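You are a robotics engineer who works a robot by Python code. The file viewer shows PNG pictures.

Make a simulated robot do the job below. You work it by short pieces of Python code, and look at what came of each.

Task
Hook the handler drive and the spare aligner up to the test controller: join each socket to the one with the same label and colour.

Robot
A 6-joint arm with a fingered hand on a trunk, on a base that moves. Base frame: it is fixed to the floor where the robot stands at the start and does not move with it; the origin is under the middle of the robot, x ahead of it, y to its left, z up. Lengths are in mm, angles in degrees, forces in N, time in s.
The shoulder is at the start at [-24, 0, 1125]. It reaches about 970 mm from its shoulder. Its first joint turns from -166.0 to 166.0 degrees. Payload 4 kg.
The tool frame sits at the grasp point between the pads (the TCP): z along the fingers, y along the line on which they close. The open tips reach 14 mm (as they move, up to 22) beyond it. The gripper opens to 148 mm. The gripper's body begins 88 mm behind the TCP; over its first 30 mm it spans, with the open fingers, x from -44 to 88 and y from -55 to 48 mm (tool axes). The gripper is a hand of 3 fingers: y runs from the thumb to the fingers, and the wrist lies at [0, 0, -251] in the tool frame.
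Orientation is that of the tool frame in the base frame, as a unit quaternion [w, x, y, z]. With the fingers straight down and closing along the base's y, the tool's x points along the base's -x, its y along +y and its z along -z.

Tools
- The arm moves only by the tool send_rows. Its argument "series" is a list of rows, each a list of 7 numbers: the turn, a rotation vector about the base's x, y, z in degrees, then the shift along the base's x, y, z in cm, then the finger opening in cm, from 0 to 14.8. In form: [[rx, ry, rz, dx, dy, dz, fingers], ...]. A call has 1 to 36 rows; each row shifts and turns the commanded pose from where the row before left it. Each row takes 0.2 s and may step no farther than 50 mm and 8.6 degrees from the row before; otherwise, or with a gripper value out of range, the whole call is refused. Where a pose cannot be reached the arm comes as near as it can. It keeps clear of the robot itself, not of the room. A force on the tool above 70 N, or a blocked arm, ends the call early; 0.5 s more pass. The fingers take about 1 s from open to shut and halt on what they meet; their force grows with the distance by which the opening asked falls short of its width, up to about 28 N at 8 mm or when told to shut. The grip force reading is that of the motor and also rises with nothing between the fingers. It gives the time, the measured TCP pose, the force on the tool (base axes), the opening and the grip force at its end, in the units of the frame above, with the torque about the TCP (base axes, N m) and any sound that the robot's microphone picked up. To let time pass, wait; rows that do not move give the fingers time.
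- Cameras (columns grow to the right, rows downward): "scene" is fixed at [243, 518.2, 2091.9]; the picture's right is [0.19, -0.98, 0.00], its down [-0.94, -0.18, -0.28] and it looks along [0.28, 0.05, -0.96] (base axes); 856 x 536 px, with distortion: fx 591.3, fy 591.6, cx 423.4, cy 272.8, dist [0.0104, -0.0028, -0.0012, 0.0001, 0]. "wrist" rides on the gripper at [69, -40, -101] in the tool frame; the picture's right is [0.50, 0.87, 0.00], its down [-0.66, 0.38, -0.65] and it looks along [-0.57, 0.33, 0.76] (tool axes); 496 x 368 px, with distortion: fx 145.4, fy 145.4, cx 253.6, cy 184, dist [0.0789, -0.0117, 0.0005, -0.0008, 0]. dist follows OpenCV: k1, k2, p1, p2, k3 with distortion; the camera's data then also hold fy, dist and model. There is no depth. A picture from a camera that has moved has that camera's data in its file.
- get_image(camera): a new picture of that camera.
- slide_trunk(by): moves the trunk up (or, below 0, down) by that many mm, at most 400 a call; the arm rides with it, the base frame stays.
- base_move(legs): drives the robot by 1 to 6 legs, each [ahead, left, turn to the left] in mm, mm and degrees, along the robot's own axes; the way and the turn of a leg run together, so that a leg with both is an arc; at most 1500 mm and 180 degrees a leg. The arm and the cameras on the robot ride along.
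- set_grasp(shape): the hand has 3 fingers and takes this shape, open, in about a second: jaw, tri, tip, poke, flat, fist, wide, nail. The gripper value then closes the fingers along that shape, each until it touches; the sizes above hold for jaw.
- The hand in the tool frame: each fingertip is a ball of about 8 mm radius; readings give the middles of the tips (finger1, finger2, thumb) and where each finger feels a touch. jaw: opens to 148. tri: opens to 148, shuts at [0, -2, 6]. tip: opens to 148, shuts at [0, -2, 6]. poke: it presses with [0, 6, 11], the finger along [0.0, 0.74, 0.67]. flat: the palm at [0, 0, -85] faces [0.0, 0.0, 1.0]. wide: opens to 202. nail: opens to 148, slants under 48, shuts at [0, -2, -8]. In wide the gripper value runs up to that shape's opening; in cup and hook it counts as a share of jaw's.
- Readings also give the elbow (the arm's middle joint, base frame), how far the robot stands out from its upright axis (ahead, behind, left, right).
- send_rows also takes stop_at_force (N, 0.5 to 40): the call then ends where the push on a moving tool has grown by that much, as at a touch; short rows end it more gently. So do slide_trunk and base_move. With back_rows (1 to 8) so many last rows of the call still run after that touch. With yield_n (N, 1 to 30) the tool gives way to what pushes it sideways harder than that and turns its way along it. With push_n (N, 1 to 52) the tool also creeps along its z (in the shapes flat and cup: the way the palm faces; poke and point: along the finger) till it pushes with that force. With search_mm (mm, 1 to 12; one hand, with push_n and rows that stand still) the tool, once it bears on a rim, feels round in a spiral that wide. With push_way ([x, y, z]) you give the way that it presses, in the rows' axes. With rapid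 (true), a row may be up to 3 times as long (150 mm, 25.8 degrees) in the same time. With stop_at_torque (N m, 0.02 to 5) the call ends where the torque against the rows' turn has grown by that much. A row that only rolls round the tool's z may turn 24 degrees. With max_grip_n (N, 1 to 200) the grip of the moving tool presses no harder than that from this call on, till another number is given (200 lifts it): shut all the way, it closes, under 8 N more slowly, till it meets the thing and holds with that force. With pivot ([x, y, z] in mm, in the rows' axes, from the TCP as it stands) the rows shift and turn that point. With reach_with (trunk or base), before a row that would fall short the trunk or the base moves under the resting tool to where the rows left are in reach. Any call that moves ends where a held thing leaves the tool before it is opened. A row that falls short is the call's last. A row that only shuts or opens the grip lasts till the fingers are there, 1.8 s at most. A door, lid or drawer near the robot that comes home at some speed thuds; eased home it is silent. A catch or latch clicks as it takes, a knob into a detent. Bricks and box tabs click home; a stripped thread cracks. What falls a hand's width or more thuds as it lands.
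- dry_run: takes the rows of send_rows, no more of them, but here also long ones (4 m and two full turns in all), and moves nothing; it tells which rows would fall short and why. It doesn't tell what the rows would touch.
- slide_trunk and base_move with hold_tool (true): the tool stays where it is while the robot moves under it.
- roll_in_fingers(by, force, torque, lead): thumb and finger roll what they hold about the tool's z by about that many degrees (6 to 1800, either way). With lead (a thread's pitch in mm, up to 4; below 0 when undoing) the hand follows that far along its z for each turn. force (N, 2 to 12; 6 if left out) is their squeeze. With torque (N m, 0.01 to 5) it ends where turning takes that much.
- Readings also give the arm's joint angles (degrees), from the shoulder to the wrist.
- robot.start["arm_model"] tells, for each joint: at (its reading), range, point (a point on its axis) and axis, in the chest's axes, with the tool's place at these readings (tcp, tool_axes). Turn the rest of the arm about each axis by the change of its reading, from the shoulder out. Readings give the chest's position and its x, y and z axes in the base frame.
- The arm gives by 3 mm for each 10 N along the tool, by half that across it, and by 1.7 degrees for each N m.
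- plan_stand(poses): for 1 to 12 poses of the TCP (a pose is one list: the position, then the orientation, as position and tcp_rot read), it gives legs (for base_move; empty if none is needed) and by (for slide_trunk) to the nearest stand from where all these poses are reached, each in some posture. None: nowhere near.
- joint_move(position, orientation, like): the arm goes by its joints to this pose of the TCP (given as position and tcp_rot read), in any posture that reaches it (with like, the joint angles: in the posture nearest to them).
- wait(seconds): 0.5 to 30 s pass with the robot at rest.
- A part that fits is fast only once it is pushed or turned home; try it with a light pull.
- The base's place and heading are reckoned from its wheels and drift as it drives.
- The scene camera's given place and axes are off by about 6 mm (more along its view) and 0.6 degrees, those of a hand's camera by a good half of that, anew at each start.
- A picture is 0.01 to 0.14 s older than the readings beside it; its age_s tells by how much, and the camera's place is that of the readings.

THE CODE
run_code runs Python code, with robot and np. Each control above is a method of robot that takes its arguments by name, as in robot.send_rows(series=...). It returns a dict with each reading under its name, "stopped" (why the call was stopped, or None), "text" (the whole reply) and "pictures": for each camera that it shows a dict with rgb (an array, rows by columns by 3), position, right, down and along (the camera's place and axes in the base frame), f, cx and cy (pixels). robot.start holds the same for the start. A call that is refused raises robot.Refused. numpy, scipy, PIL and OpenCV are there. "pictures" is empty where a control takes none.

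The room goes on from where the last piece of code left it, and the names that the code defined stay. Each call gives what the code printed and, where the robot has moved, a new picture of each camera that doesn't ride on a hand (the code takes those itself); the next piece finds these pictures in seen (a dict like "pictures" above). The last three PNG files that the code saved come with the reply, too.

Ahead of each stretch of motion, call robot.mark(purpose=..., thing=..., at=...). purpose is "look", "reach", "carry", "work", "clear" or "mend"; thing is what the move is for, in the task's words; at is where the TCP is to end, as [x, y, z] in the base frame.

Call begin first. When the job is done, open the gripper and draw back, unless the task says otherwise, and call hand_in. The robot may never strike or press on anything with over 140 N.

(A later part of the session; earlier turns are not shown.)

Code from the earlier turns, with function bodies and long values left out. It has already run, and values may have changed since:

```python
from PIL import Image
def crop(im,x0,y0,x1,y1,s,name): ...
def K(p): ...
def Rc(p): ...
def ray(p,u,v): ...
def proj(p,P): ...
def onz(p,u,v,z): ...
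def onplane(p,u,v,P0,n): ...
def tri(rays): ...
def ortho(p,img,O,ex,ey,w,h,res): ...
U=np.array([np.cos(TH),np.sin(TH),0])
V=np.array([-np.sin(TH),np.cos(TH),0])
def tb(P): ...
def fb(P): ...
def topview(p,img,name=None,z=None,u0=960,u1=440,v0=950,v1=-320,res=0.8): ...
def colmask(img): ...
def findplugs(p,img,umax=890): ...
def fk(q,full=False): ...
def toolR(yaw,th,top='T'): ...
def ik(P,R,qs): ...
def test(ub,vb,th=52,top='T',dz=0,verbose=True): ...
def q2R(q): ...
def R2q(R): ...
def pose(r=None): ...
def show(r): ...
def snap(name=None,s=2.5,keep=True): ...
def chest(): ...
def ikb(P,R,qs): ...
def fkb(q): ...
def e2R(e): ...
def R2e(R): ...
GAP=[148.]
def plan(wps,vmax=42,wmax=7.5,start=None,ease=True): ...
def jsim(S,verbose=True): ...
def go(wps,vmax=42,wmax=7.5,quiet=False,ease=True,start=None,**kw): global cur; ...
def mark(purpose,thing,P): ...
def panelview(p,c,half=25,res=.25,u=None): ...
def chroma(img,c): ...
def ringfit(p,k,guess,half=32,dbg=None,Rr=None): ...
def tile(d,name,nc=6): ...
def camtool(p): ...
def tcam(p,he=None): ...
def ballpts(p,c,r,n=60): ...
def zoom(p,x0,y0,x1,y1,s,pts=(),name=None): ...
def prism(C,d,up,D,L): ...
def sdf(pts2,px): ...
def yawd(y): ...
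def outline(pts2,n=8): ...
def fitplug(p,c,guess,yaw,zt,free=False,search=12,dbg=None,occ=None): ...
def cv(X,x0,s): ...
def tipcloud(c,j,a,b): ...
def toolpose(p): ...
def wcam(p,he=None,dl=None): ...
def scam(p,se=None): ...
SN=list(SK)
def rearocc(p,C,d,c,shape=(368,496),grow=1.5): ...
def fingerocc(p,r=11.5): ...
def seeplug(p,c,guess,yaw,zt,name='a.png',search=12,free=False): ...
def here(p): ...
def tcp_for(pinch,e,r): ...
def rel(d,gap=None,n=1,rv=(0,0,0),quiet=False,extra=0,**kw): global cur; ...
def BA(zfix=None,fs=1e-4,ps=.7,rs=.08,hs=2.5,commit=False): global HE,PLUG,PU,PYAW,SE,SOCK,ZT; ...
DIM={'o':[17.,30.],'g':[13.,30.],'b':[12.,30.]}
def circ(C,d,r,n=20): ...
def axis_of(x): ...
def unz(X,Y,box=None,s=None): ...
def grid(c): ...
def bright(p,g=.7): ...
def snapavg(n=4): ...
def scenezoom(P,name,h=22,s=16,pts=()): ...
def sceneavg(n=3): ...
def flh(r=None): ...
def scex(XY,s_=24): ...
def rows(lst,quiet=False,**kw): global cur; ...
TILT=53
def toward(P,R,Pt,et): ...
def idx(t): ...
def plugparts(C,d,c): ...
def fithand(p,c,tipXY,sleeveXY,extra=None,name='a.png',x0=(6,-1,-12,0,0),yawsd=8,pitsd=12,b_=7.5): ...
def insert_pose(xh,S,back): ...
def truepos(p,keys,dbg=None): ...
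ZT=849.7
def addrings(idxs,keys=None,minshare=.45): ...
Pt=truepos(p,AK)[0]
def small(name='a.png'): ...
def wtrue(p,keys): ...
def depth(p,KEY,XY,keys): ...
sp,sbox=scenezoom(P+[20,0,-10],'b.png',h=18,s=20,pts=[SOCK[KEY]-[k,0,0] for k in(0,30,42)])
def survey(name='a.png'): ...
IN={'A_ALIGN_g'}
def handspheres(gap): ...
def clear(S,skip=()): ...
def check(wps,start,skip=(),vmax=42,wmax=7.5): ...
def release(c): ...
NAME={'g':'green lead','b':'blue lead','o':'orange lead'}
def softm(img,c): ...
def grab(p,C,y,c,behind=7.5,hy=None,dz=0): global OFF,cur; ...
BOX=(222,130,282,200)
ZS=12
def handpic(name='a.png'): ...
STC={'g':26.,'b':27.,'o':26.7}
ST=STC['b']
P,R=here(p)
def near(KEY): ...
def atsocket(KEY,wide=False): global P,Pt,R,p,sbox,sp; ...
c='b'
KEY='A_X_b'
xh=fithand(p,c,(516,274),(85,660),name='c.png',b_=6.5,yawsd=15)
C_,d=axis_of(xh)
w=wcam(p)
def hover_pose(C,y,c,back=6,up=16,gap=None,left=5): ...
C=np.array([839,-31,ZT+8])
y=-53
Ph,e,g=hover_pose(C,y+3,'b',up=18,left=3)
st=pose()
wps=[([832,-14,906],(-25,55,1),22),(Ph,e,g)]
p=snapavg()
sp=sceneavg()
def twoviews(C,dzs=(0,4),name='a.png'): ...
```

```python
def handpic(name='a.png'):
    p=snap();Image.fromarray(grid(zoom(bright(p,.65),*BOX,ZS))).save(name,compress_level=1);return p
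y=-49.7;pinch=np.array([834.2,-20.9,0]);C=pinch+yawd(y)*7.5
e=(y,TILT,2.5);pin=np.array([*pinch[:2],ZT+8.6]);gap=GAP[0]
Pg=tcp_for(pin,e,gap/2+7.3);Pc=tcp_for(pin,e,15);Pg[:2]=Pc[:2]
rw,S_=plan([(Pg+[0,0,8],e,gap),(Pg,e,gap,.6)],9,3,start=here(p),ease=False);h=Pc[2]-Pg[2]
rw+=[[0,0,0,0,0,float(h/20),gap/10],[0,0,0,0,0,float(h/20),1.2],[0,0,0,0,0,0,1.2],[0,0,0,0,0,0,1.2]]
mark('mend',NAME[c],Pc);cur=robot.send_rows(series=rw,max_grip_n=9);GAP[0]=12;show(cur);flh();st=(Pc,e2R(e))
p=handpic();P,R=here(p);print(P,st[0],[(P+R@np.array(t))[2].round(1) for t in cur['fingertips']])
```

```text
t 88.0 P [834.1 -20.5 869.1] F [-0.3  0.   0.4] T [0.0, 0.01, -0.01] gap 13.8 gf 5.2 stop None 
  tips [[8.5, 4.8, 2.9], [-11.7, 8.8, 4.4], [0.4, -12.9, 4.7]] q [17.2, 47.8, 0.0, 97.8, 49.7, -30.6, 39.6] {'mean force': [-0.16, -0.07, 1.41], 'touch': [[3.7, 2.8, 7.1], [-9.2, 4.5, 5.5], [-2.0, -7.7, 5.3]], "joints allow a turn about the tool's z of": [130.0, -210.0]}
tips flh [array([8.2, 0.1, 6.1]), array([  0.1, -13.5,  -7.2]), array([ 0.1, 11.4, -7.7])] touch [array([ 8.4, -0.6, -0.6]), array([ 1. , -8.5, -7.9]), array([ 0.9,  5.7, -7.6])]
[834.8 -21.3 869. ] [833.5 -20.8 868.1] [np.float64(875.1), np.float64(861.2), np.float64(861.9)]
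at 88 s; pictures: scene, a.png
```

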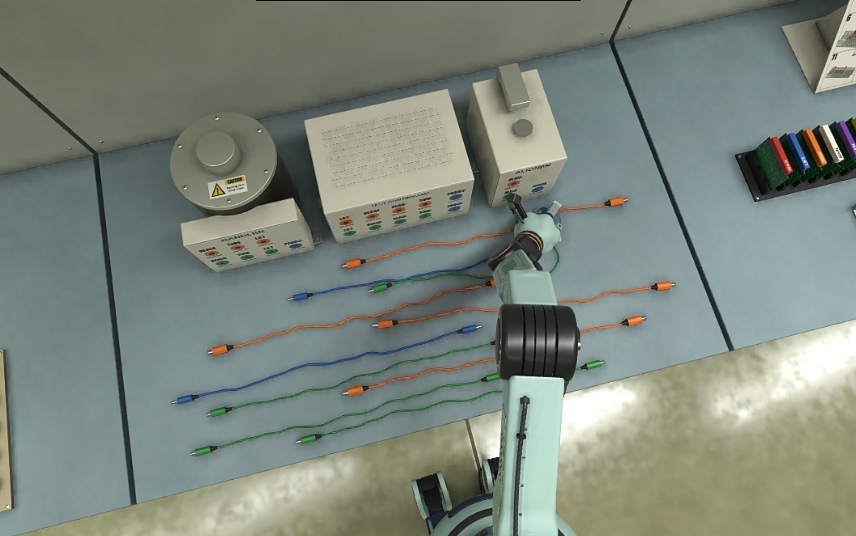

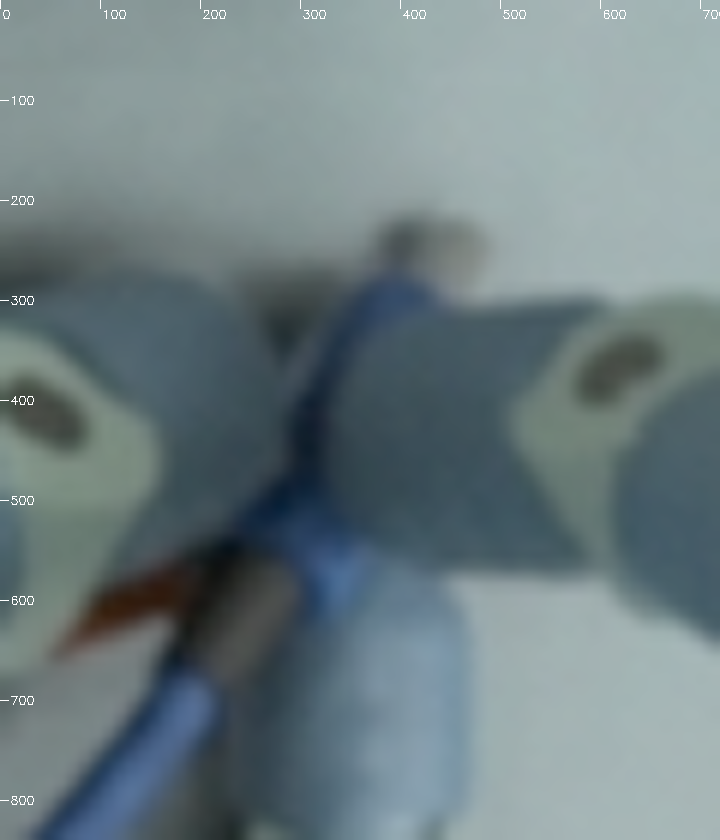

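```python
import inspect
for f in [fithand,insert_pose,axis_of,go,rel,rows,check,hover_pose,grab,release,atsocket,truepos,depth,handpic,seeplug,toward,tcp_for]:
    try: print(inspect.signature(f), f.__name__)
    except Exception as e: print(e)
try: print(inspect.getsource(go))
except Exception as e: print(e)
xh=fithand(p,'b',(455,250),(195,680),name='fh.png')
print(xh, st, pose())
```

```text
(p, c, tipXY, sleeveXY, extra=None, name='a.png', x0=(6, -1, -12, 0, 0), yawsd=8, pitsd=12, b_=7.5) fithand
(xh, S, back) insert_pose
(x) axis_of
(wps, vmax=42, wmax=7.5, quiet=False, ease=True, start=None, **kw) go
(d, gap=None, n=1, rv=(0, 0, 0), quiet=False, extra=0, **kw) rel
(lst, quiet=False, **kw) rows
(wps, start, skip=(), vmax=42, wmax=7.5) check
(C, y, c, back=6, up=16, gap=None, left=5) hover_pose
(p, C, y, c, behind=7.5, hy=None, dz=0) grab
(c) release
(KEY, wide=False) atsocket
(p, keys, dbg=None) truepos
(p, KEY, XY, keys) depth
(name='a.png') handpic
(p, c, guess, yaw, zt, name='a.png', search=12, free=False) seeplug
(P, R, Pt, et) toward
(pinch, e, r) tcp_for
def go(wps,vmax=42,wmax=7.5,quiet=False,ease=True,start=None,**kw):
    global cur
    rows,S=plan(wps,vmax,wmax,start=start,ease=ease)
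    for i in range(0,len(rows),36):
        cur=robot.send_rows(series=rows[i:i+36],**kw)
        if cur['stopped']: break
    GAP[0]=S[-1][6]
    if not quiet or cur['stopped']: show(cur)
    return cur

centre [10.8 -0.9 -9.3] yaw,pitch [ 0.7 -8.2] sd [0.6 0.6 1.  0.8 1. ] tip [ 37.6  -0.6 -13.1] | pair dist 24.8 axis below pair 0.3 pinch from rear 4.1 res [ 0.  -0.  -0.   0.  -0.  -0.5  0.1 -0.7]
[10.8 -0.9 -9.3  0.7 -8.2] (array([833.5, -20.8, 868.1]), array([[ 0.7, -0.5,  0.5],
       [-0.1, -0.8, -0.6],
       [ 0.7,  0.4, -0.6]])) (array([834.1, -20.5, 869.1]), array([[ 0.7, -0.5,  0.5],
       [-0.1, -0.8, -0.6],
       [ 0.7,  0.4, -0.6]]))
at 88 s; pictures: fh.png
```

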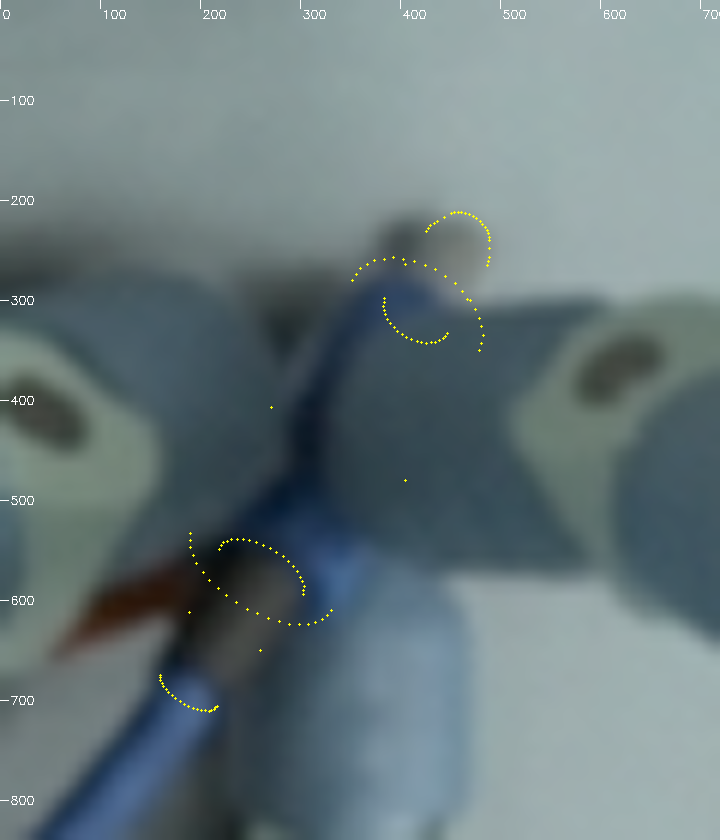

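```python
Ph,Rh=here(p)
def ontab(C,d):
    Cw=Ph+Rh@C;dw=Rh@d;return [(Cw[2]-ZT-6.2)/.8,dw[2]/.03]
x2=fithand(p,'b',(455,250),(195,680),extra=ontab,name='fh.png')
print(insert_pose(x2,SOCK['A_X_b'],5),insert_pose(xh,SOCK['A_X_b'],5))
show(cur)
survey('s.png')
```

```text
centre [ 12.3  -2.3 -12. ] yaw,pitch [ 2.1 -5.2] sd [0.5 0.4 0.6 0.8 0.9] tip [ 39.2  -1.3 -14.4] | pair dist 24.8 axis below pair 3.4 pinch from rear 2.5 res [ 0.4 -0.8 -1.7 -0.2 -2.7 -0.3  0.3 -0.4  1.3 -3. ]
(array([838.7,   2.7, 909.4]), array([-2.1, 58.2,  0. ])) (array([839.9,   1. , 906.2]), array([-0.7, 61.2,  0. ]))
t 88.0 P [834.1 -20.5 869.1] F [-0.3  0.   0.4] T [0.0, 0.01, -0.01] gap 13.8 gf 5.2 stop None 
  tips [[8.5, 4.8, 2.9], [-11.7, 8.8, 4.4], [0.4, -12.9, 4.7]] q [17.2, 47.8, 0.0, 97.8, 49.7, -30.6, 39.6] {'mean force': [-0.16, -0.07, 1.41], 'touch': [[3.7, 2.8, 7.1], [-9.2, 4.5, 5.5], [-2.0, -7.7, 5.3]], "joints allow a turn about the tool's z of": [130.0, -210.0]}
at 88 s; pictures: fh.png, s.png
```

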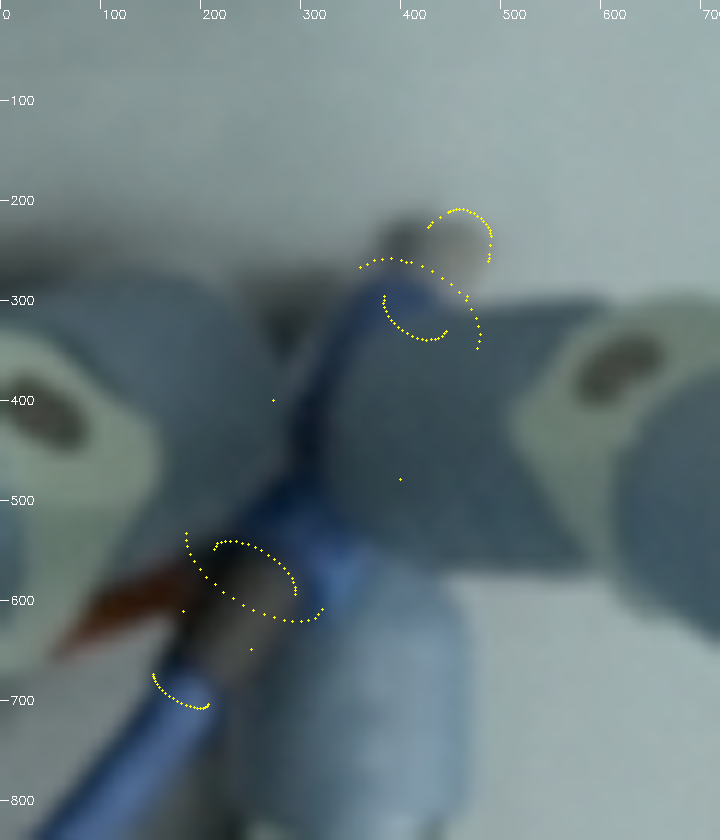

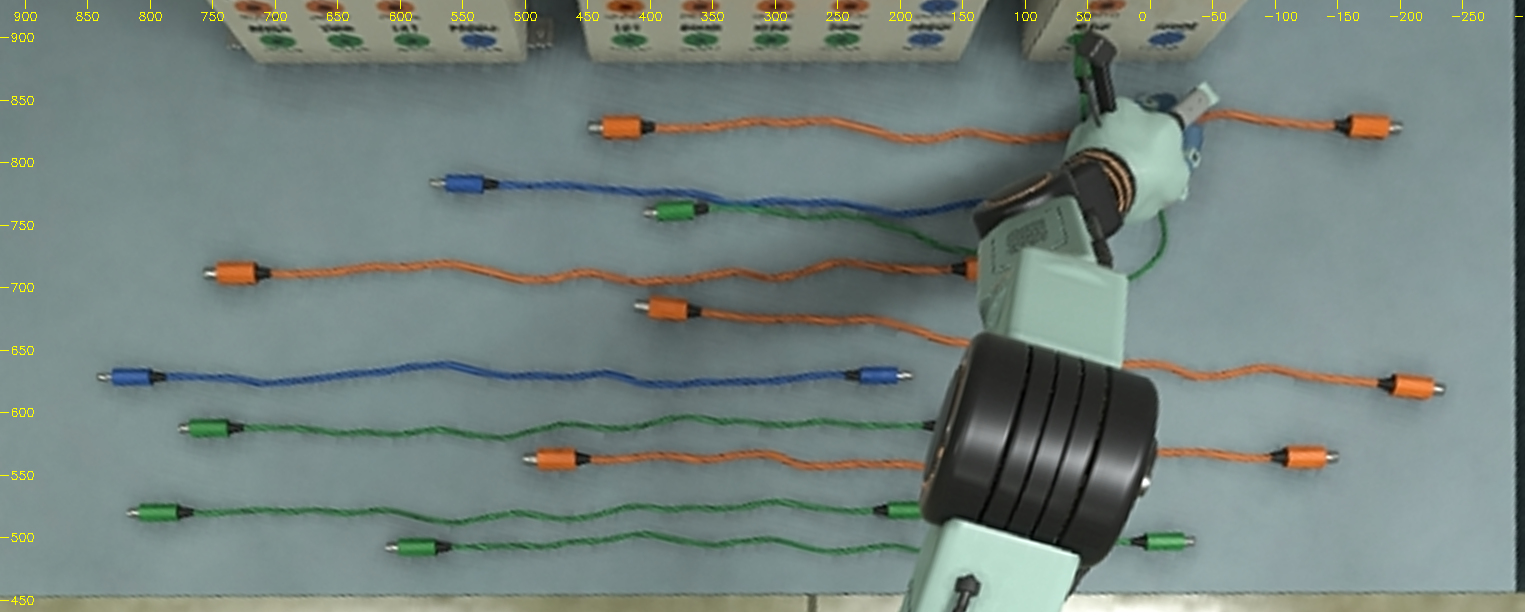

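```python
c='b';KEY='A_X_b';ST=STC[c]
xm=np.array([11.3,-1.2,-10.3,0,-3.])
Pi,ei=insert_pose(xm,SOCK[KEY],7)
wps=[(st[0]+[-2,-6,20],(-47,54,2.5),10),(Pi+[-8,-14,-4],(-22,55,1),10),(Pi,ei,10,.7)]
check(wps,st,skip=(KEY,))
mark('carry',NAME[c],Pi)
go(wps,30,7.5,start=st,max_grip_n=10);flh()
atsocket(KEY)
```

```text
10 rows; joint step,err,min q5,q 16.0 0.0 29.0 [ 33.  44. 101. -53. -37.  91.] {'panel': 23, 'table': 9, 'plugs': 7}
t 90.4 P [836.9   2.  908.6] F [ 1.   0.2 -0.9] T [-0.01, -0.03, -0.02] gap 13.1 gf 6.7 stop None 
  tips [[7.4, 3.7, 2.5], [-11.7, 8.1, 5.5], [0.4, -12.9, 4.7]] q [33.1, 44.1, 0.0, 101.0, -53.3, -37.1, 91.0] {'touch': [[1.2, 1.2, 5.3], [-9.5, 2.5, 5.7], [-2.1, -7.3, 4.7]], "joints allow a turn about the tool's z of": [80.0, -260.0]}
tips flh [array([7. , 0.5, 5.1]), array([  0.7, -12.9,  -8.2]), array([ 0.1, 11.4, -7.7])] touch [array([ 5.2, -0.4, -1.9]), array([ 0.4, -6.9, -9. ]), array([ 0.5,  5.3, -7.2])]
true [837.9   0.9 908.8] [ 0.4  0.4 -0.4] ['A_ALIGN_o', 'A_X_b'] [-0.1  0.   0.1 -0.1]
at 90 s; pictures: scene, a.png, b.png
```

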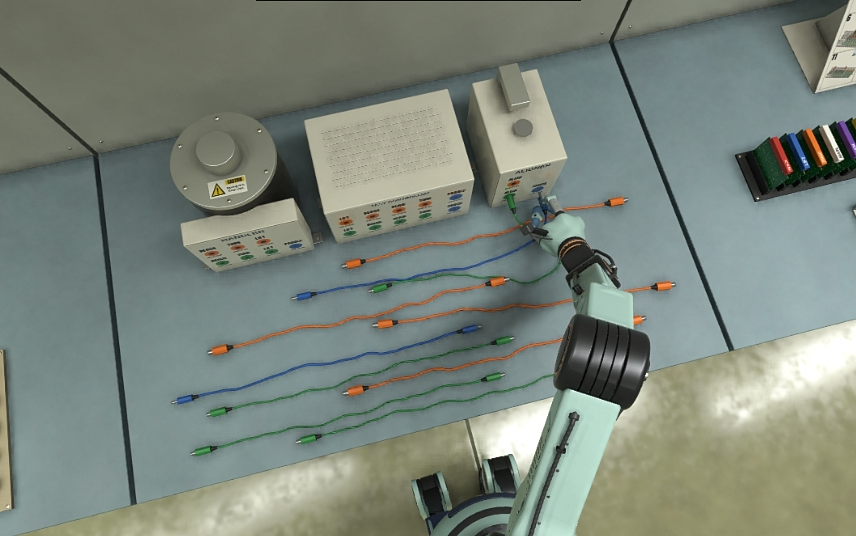

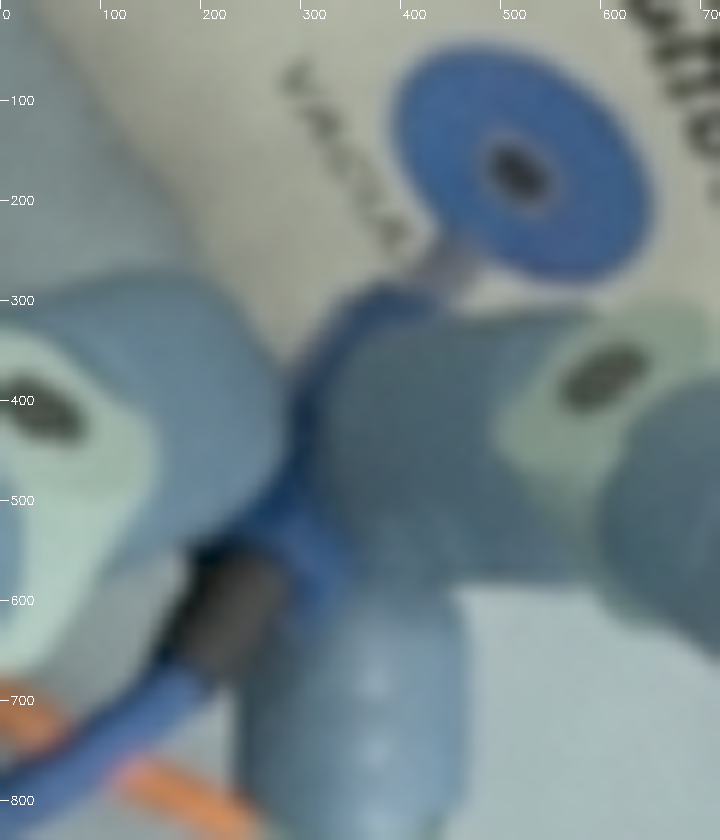

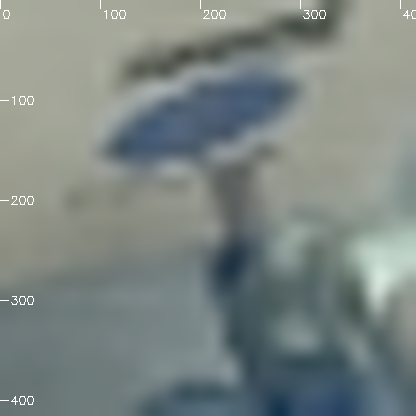

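```python
xh=fithand(p,c,(449,262),(181,675),name=None,b_=7)
C_,d=axis_of(xh);tip=Pt+R@(C_+ST*d);print('tip-S',tip-SOCK[KEY],'dir',R@d)
print(sbox,(proj(scam(sp),fb(tip))[0]-sbox[:2]+.5)*16,(proj(scam(sp),fb(SOCK[KEY]))[0]-sbox[:2]+.5)*16,(proj(scam(sp),fb(tip-8*R@d))[0]-sbox[:2]+.5)*16)
```

```text
centre [ 10.5  -1.  -10.1] yaw,pitch [-1.4 -8.7] sd [0.6 0.6 1.  0.8 1. ] tip [ 37.2  -1.6 -14.2] | pair dist 24.2 axis below pair 0.6 pinch from rear 4.7 res [ 0.  -0.  -0.   0.  -0.  -0.4 -0.2 -0.7]
tip-S [-8.2 -0.7 -2.1] dir [ 1.  -0.  -0.1]
(np.int64(525), np.int64(182), np.int64(551), np.int64(208)) [219.8 176.5] [200. 117.] [236.6 227.5]
at 90 s; pictures: none, as the robot has not moved
```

```python
Pi,ei=insert_pose(xh,SOCK[KEY],1.5);ei[1]-=1;Pi=SOCK[KEY]-[1.5,0,0]-e2R(ei)@(C_+ST*d)
dP,rv=toward(Pt,R,Pi,ei);print(dP,rv,ei)
mark('carry',NAME[c],Pi+[7,0,0])
rel(dP,n=2,rv=rv);atsocket(KEY)
```

```text
[ 5.8 -0.2 -1.1] [ 0.1 -4.8  1.4] [ 1.3 60.7  0. ]
t 91.3 P [843.8  -0.4 907.3] F [-0.4 -0.1 -0.6] T [0.01, 0.03, -0.03] gap 13.1 gf 6.2 stop None 
  tips [[5.9, 4.1, 3.2], [-11.7, 8.1, 5.5], [0.4, -12.9, 4.7]] q [33.9, 46.4, 0.0, 100.4, -50.6, -43.5, 87.2] {'touch': [[0.8, 2.1, 5.6], [-8.7, 3.8, 5.6], [-2.2, -7.2, 4.7]], "joints allow a turn about the tool's z of": [80.0, -260.0]}
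true [843.9  -0.8 908.2] [-0.3  0.   0.5] ['A_ALIGN_o', 'A_ALIGN_g', 'A_X_b'] [-0.3 -0.5  0.4  0.6 -0.1 -0. ]
at 91 s; pictures: scene, a.png, b.png
```

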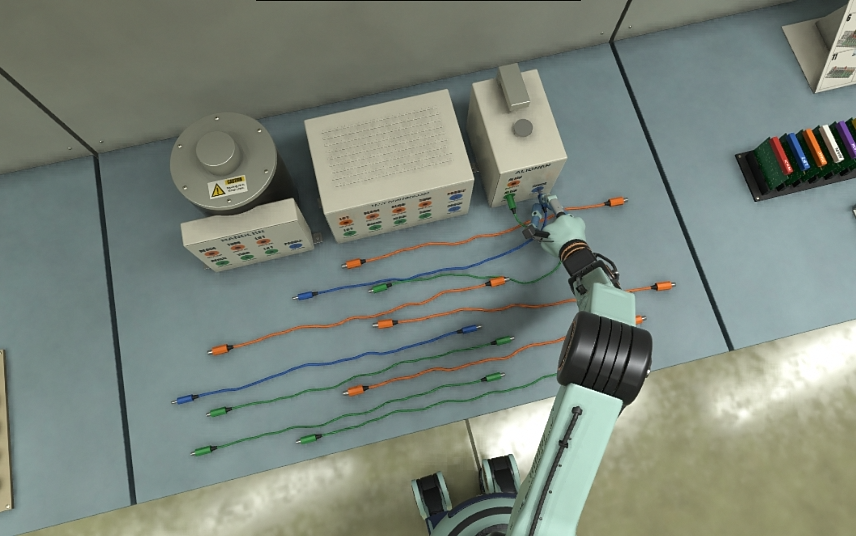

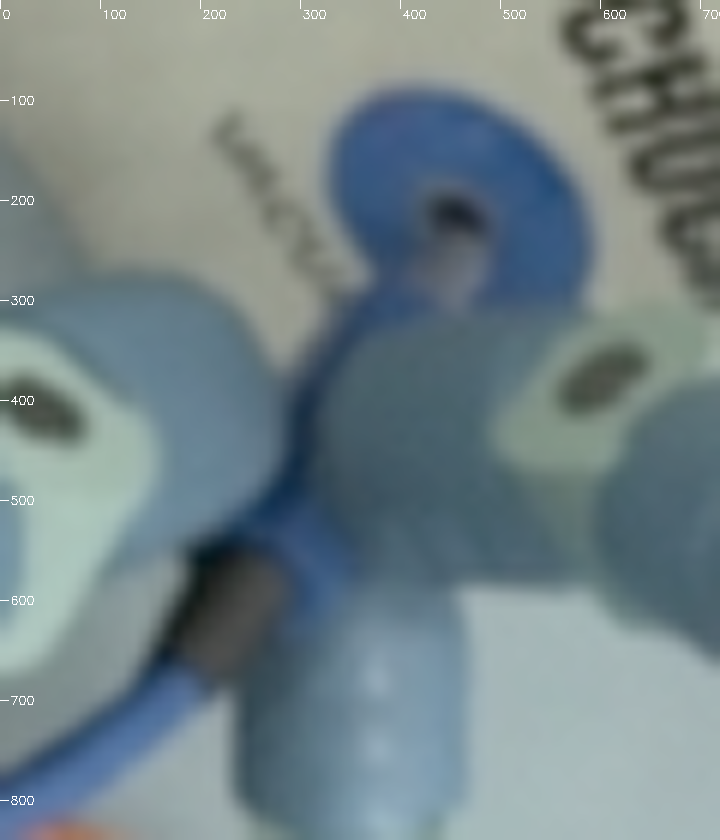

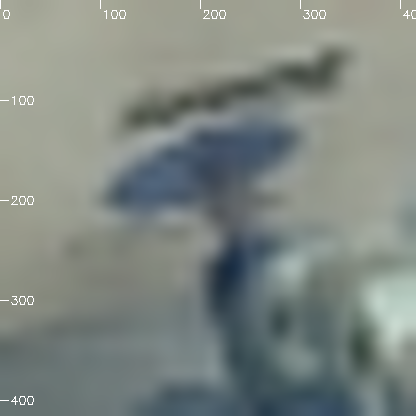

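```python
def near(KEY): return [k for k in SN if k[0]==KEY[0] and abs(SOCK[k][1]-SOCK[KEY][1])<130 and k not in IN]
xh=fithand(p,c,(450,266),(181,675),name=None,b_=7)
C_,d=axis_of(xh);tip=Pt+R@(C_+ST*d);print('tip-S',tip-SOCK[KEY],'dir',R@d)
w=wcam(p,dl=np.r_[fb(Pt-P),0,0,0])
def zz(Q): return (proj(w,fb(Q))[0]-BOX[:2]+.5)*ZS
print(zz(SOCK[KEY]),zz(tip),zz(tip+[1,0,0])-zz(tip),zz(tip+[0,1,0])-zz(tip),zz(tip+[0,0,1])-zz(tip))
```

```text
centre [ 10.4  -1.1 -10. ] yaw,pitch [-1.9 -9. ] sd [0.6 0.6 1.  0.8 1. ] tip [ 37.   -2.  -14.2] | pair dist 24.2 axis below pair 0.5 pinch from rear 4.8 res [ 0.  -0.  -0.   0.  -0.1 -0.4 -0.2 -0.7]
tip-S [-1.5 -1.9  0.5] dir [ 1. -0. -0.]
[457.5 217.5] [465.3 243.8] [ 4.5 -6.9] [-5.2 -9. ] [ 8.7 -1.9]
at 91 s; pictures: none, as the robot has not moved
```

```python
mark('work',NAME[c],Pt+[8,1.7,0])
rows([([0,1.7,-.4],10),([1.5,0,0],10),([1.5,0,0],10),([1.5,0,0],10),([1.5,0,0],10),([1.2,0,0],10)],stop_at_force=5)
p=handpic()
```

```text
t 92.6 P [842.9   1.6 907.7] F [-1.8  0.3 -0.1] T [0.02, -0.03, -0.01] gap 12.6 gf 7.5 stop stopped in row 4: the force on the tool changed by as much as was asked; the commanded pose now lies on the row's line, as far along as the tool got 
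  tips [[5.9, 4.1, 3.2], [-11.7, 8.1, 5.5], [0.4, -12.9, 4.7]] q [33.7, 46.4, 0.0, 100.6, -50.1, -43.4, 86.9] {'touch': [[0.7, 1.7, 6.2], [-8.8, 3.5, 5.7], [-3.4, -8.4, 5.8]], "joints allow a turn about the tool's z of": [80.0, -260.0], 'stopped in row 4': "the force on the tool changed by as much as was asked; the commanded pose now lies on the row's line, as far along as the tool got"}
tips flh [array([ 6.9, -0.6,  3.8]), array([  0.7, -12.9,  -8.2]), array([ 0.1, 11.4, -7.7])] touch [array([ 5.8, -1.1, -2.6]), array([ 1. , -7.4, -8.1]), array([ 0.3,  5.6, -9.2])]
at 93 s; pictures: scene, a.png
```

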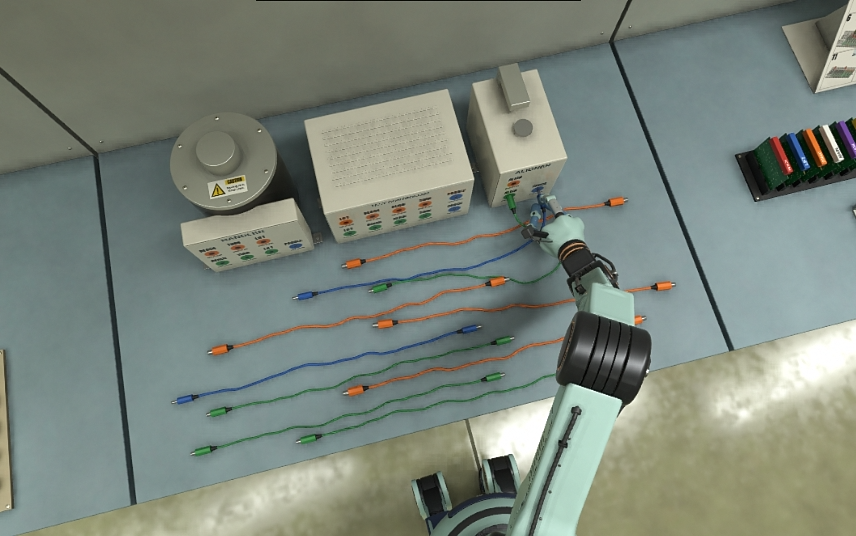

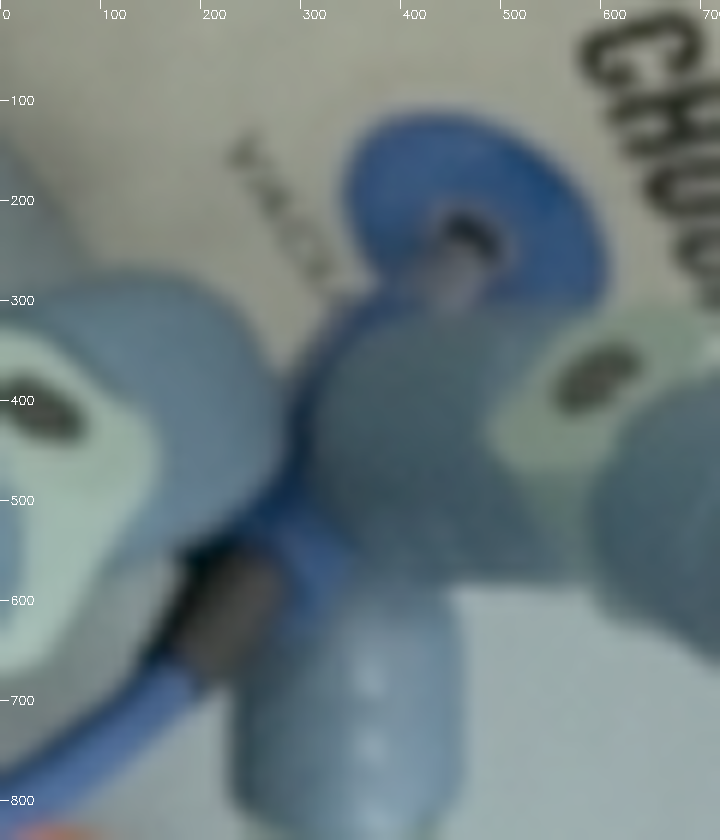

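```python
P,R=here(p);sp,sbox=scenezoom(P+[38,0,-10],'b.png',h=11,s=32)
t=truepos(p,near(KEY));Pt=t[0];print(t)
w=wcam(p,dl=np.r_[fb(Pt-P),0,0,0])
def zs(Q,s=32): return (proj(scam(sp),fb(Q))[0]-sbox[:2]+.5)*s
S=SOCK[KEY];print(zs(S),[zs(S+e)-zs(S) for e in np.eye(3)])
print(zz(S))
Image.fromarray(grid(zoom(bright(p,.65),245,135,275,165,28))).save('a.png')
```

```text
(array([844.3,   1.5, 907.5]), array([-0. ,  0.5,  0.5]), ['A_ALIGN_o', 'A_X_b'], array([-0.1, -0.1,  0.2,  0.1]))
[368.1 330. ] [array([ -4.3, -13.3]), array([-14.2,   3.3]), array([ 2.7, -6.1])]
[473.2 239.2]
at 93 s; pictures: b.png, a.png
```

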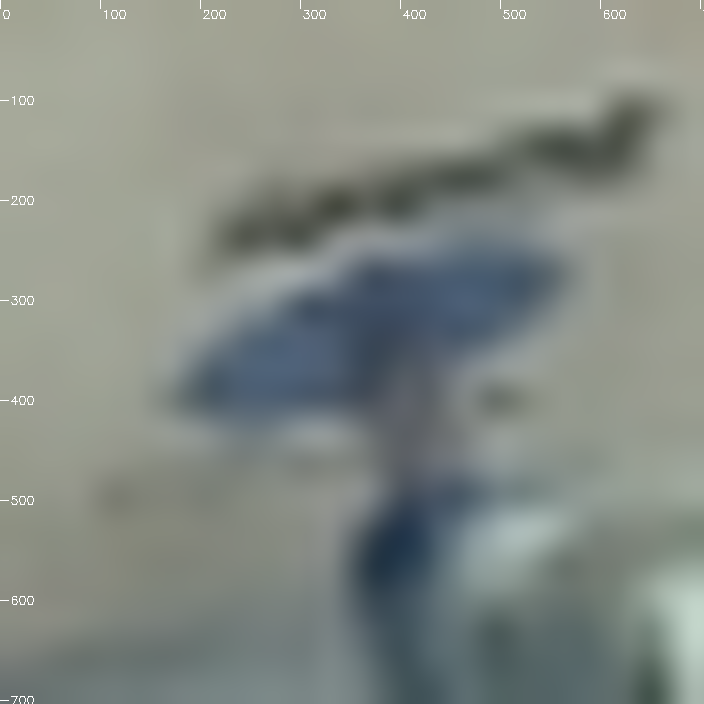

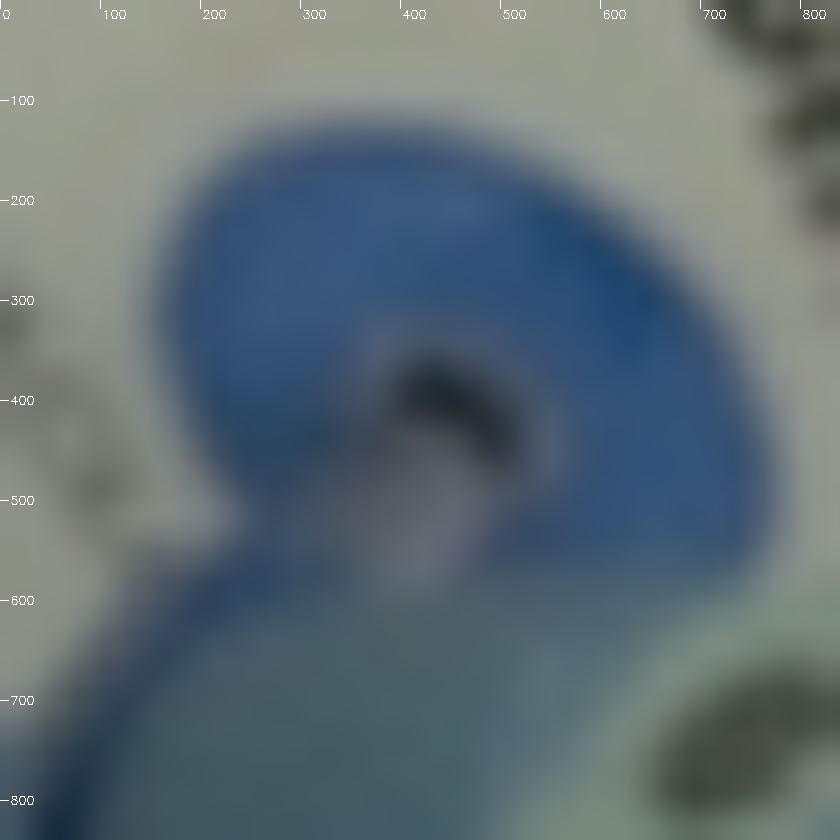

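```python
mark('work',NAME[c],Pt+[8,2.3,2.8])
rows([([-1.5,0.8,1],10),([0,1.5,1.8],10),([1,0,0],10)])
p=snap();P,R=here(p);sp,sbox=scenezoom(P+[38,0,-10],'b.png',h=11,s=32)
Image.fromarray(grid(zoom(bright(p,.65),245,135,275,165,28))).save('a.png',compress_level=1);print(zs(S),P)
```

```text
t 93.5 P [846.3   3.8 910.6] F [-0.6  0.6  0.6] T [0.02, -0.01, 0.02] gap 12.7 gf 6.5 stop None 
  tips [[7.6, 2.9, 3.2], [-11.7, 8.1, 5.5], [0.4, -11.8, 5.4]] q [33.4, 45.9, 0.0, 100.9, -49.9, -43.2, 86.9] {'touch': [[1.0, 0.8, 6.2], [-8.9, 2.8, 5.9], [-2.9, -7.7, 5.3]], "joints allow a turn about the tool's z of": [80.0, -260.0]}
tips flh [array([7.4, 1.3, 4.5]), array([  0.7, -12.9,  -8.2]), array([ 1. , 10.4, -7.7])] touch [array([ 5.7, -0.2, -2.7]), array([ 0.9, -6.9, -8.6]), array([ 0.4,  5.2, -8.3])]
[432.1 362. ] [846.5   4.3 910.5]
at 94 s; pictures: scene, b.png, a.png
```

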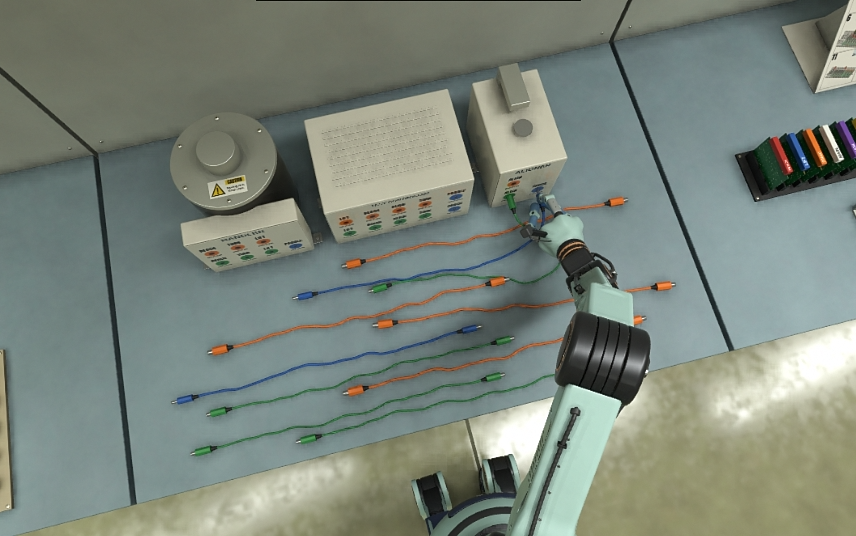

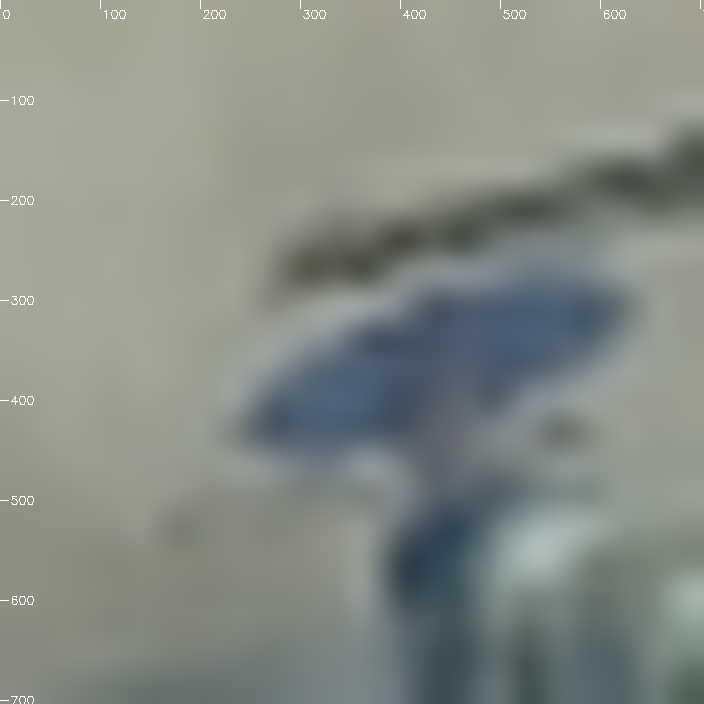

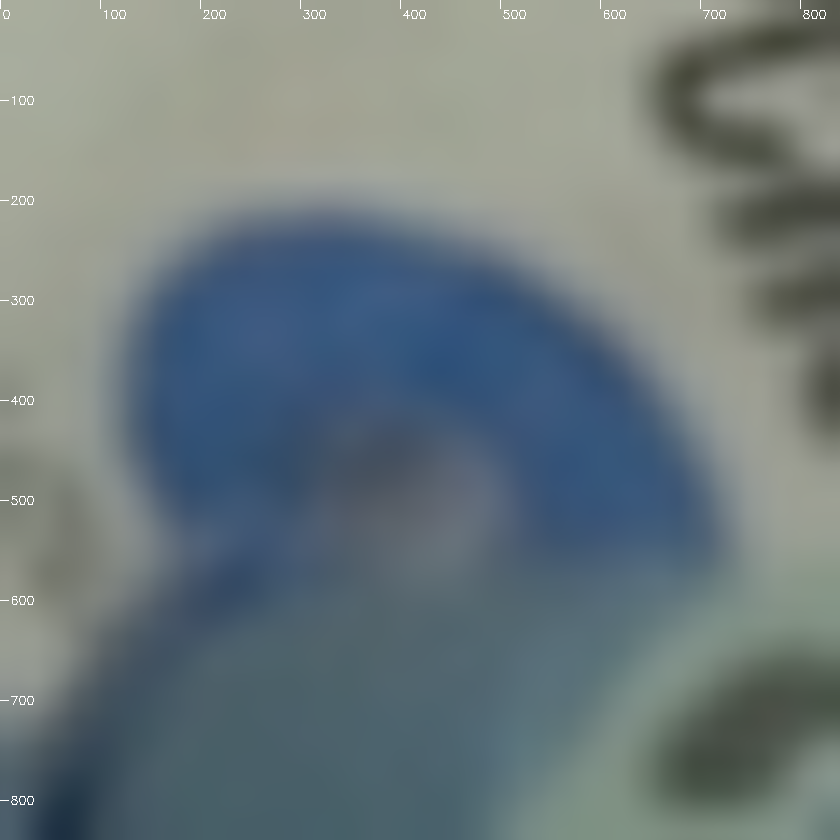

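```python
rows([([1.5,0,0],10)]*5,stop_at_force=7)
p=handpic()
```

```text
t 95.0 P [849.3   3.7 910.1] F [-5.7  0.1  0.4] T [-0.0, 0.04, -0.02] gap 12.6 gf 8.3 stop None 
  tips [[6.6, 3.6, 2.7], [-11.7, 8.1, 5.5], [0.1, -12.8, 5.6]] q [33.1, 46.4, 0.0, 99.8, -50.2, -42.5, 87.6] {'touch': [[1.1, 1.0, 7.4], [-9.7, 3.7, 5.6], [-2.7, -8.3, 4.8]], "joints allow a turn about the tool's z of": [80.0, -260.0]}
tips flh [array([6.7, 0.2, 4.4]), array([  0.7, -12.9,  -8.2]), array([ 0.7, 11.1, -8.4])] touch [array([ 6.8, -0.3, -3.3]), array([ 0.5, -8.1, -8.6]), array([-0.1,  5.8, -8.1])]
at 95 s; pictures: scene, a.png
```

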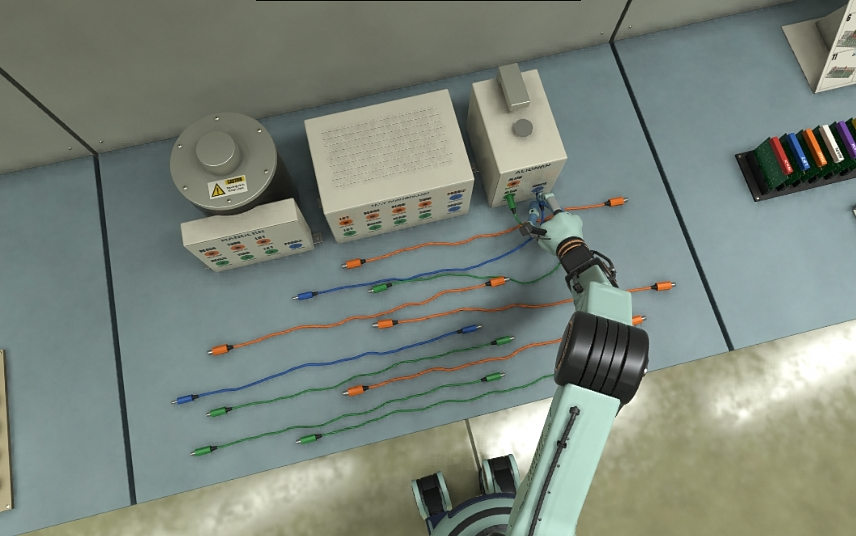

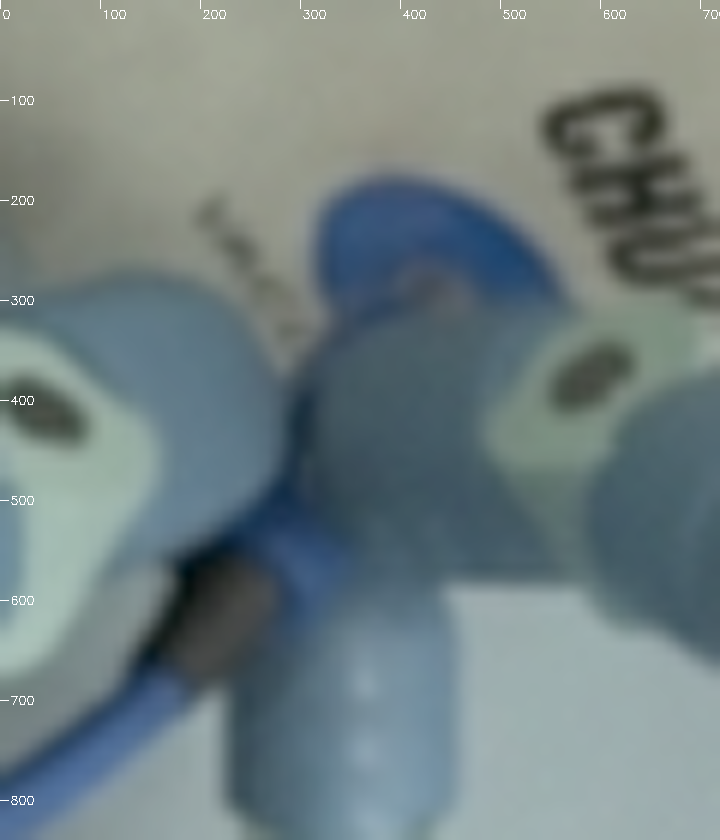

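```python
rows([([1.5,0,0],10)]*3,stop_at_force=4)
p=handpic();print(depth(p,KEY,(165,672),near(KEY)))
```

```text
t 96.0 P [853.4   4.2 910.7] F [-7.  -1.1 -1.1] T [0.01, 0.05, -0.03] gap 12.8 gf 9.9 stop None 
  tips [[6.6, 3.6, 2.7], [-11.7, 8.1, 5.5], [0.1, -12.8, 5.6]] q [32.9, 46.5, 0.0, 99.4, -50.2, -42.1, 87.9] {'touch': [[0.4, 2.1, 6.0], [-9.6, 2.4, 6.3], [-3.2, -8.0, 5.4]], "joints allow a turn about the tool's z of": [80.0, -260.0]}
tips flh [array([6.7, 0.2, 4.4]), array([  0.7, -12.9,  -8.2]), array([ 0.7, 11.1, -8.4])] touch [array([ 5.6, -1.6, -2.5]), array([ 0.8, -6.9, -9.5]), array([ 0.2,  5.3, -8.7])]
(np.float64(2.7), array([ 1.4, -0.9]))
at 96 s; pictures: scene, a.png
```

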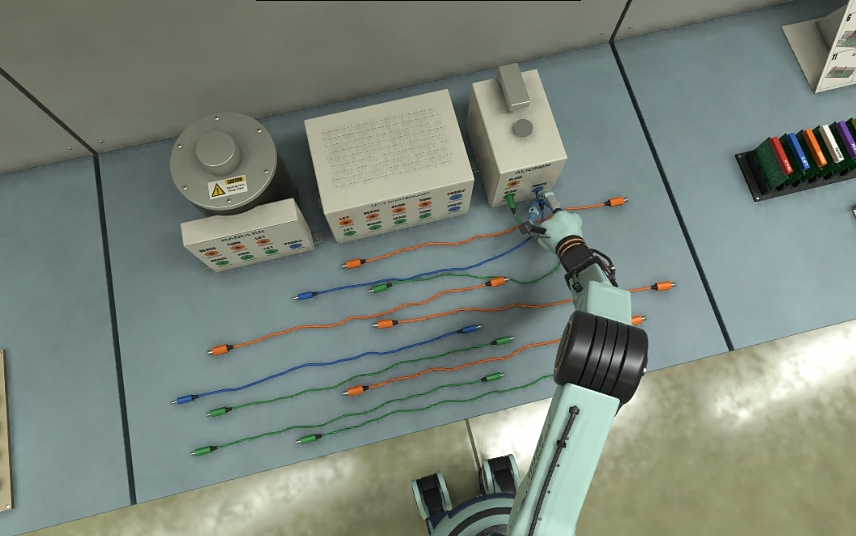

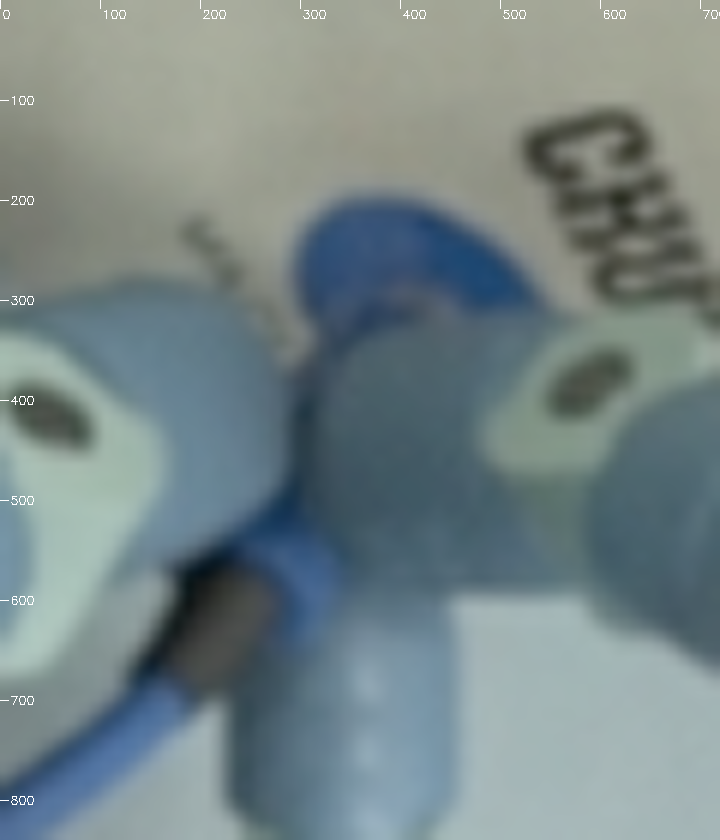

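```python
rows([([2,0,0],10)]*4,stop_at_force=14,max_grip_n=14)
p=handpic()
```

```text
t 97.3 P [858.1   4.2 911.4] F [-13.5  -2.2   2.3] T [-0.02, 0.04, -0.02] gap 13.6 gf 13.8 stop None 
  tips [[3.3, 1.9, 2.0], [-11.7, 8.1, 5.5], [0.3, -11.8, 5.1]] q [32.5, 46.8, 0.0, 98.2, -50.4, -41.4, 88.7] {'touch': [[-1.2, 3.9, 8.3], [-9.1, 4.1, 4.7], [-2.6, -8.2, 3.5]], "joints allow a turn about the tool's z of": [80.0, -260.0]}
tips flh [array([3.9, 0. , 1.8]), array([  0.7, -12.9,  -8.2]), array([ 0.7, 10.4, -7.6])] touch [array([ 7.2, -4. , -4.3]), array([ 0.2, -8.1, -7.5]), array([-1. ,  5.8, -7.2])]
at 97 s; pictures: scene, a.png
```

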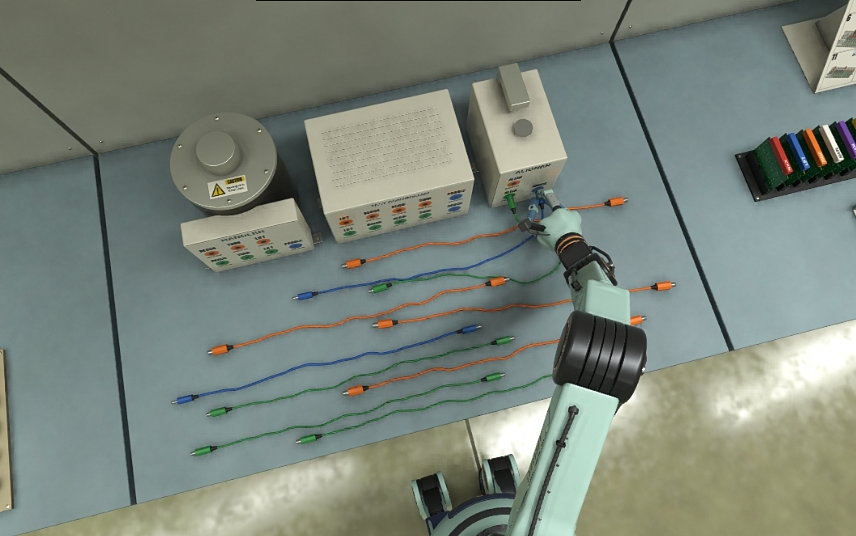

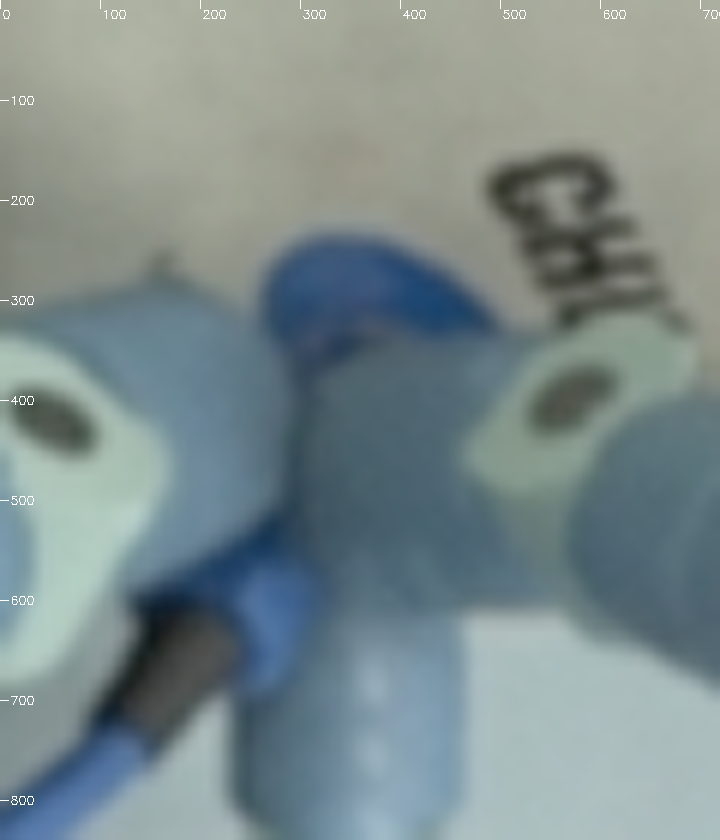

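```python
print(depth(p,KEY,(122,735),near(KEY)))
def regrip(c,KEY,back=None,dv=0,dz=0):
    P,R=pose();F=tb(cur['contact_force']);k=DIM[c][0]-13;b=back or min(7,max(2,-F[0]*.5))
    rows([([-b,0,0],17+k),([0,0,0],21+k)],quiet=True)
    P,R=pose();T=SOCK[KEY]+[-42.5,dv,4+dz];dP,rv=toward(P,R,T,(0,54,0));print('regrip',dP,rv)
    rows([(dP/2,22+k,rv/2),(dP/2,22+k,rv/2),([0,0,0],0),([0,0,0],0),([0,0,0],0)],max_grip_n=12)
mark('work',NAME[c],SOCK[KEY]+[-35,0,4])
regrip(c,KEY);p=handpic()
```

```text
(np.float64(3.5), array([ 1.1, -0.7]))
regrip [-17.3  -5.3  -8.7] [-0.3  6.8 -1.1]
t 99.9 P [839.1   0.2 900.9] F [-0.9 -0.5  0. ] T [0.03, 0.03, 0.0] gap 11.5 gf 5.5 stop None 
  tips [[15.4, 9.7, 6.3], [-7.6, 3.5, 6.2], [-0.5, -15.1, 5.9]] q [33.0, 44.7, 0.0, 99.6, -56.0, -35.3, 93.6] {'mean force': [-0.45, -0.15, 0.32], 'touch': [None, [-1.7, 1.0, 8.7], [-0.5, -7.9, 3.8]], "joints allow a turn about the tool's z of": [80.0, -260.0]}
tips flh [array([16. , -0.7, 10.7]), array([ 2. , -6.8, -7.6]), array([-0.1, 12.8, -9.9])] touch [None, array([ 6.4, -1.7, -6. ]), array([ 0.4,  6.6, -5.8])]
at 100 s; pictures: scene, a.png
```

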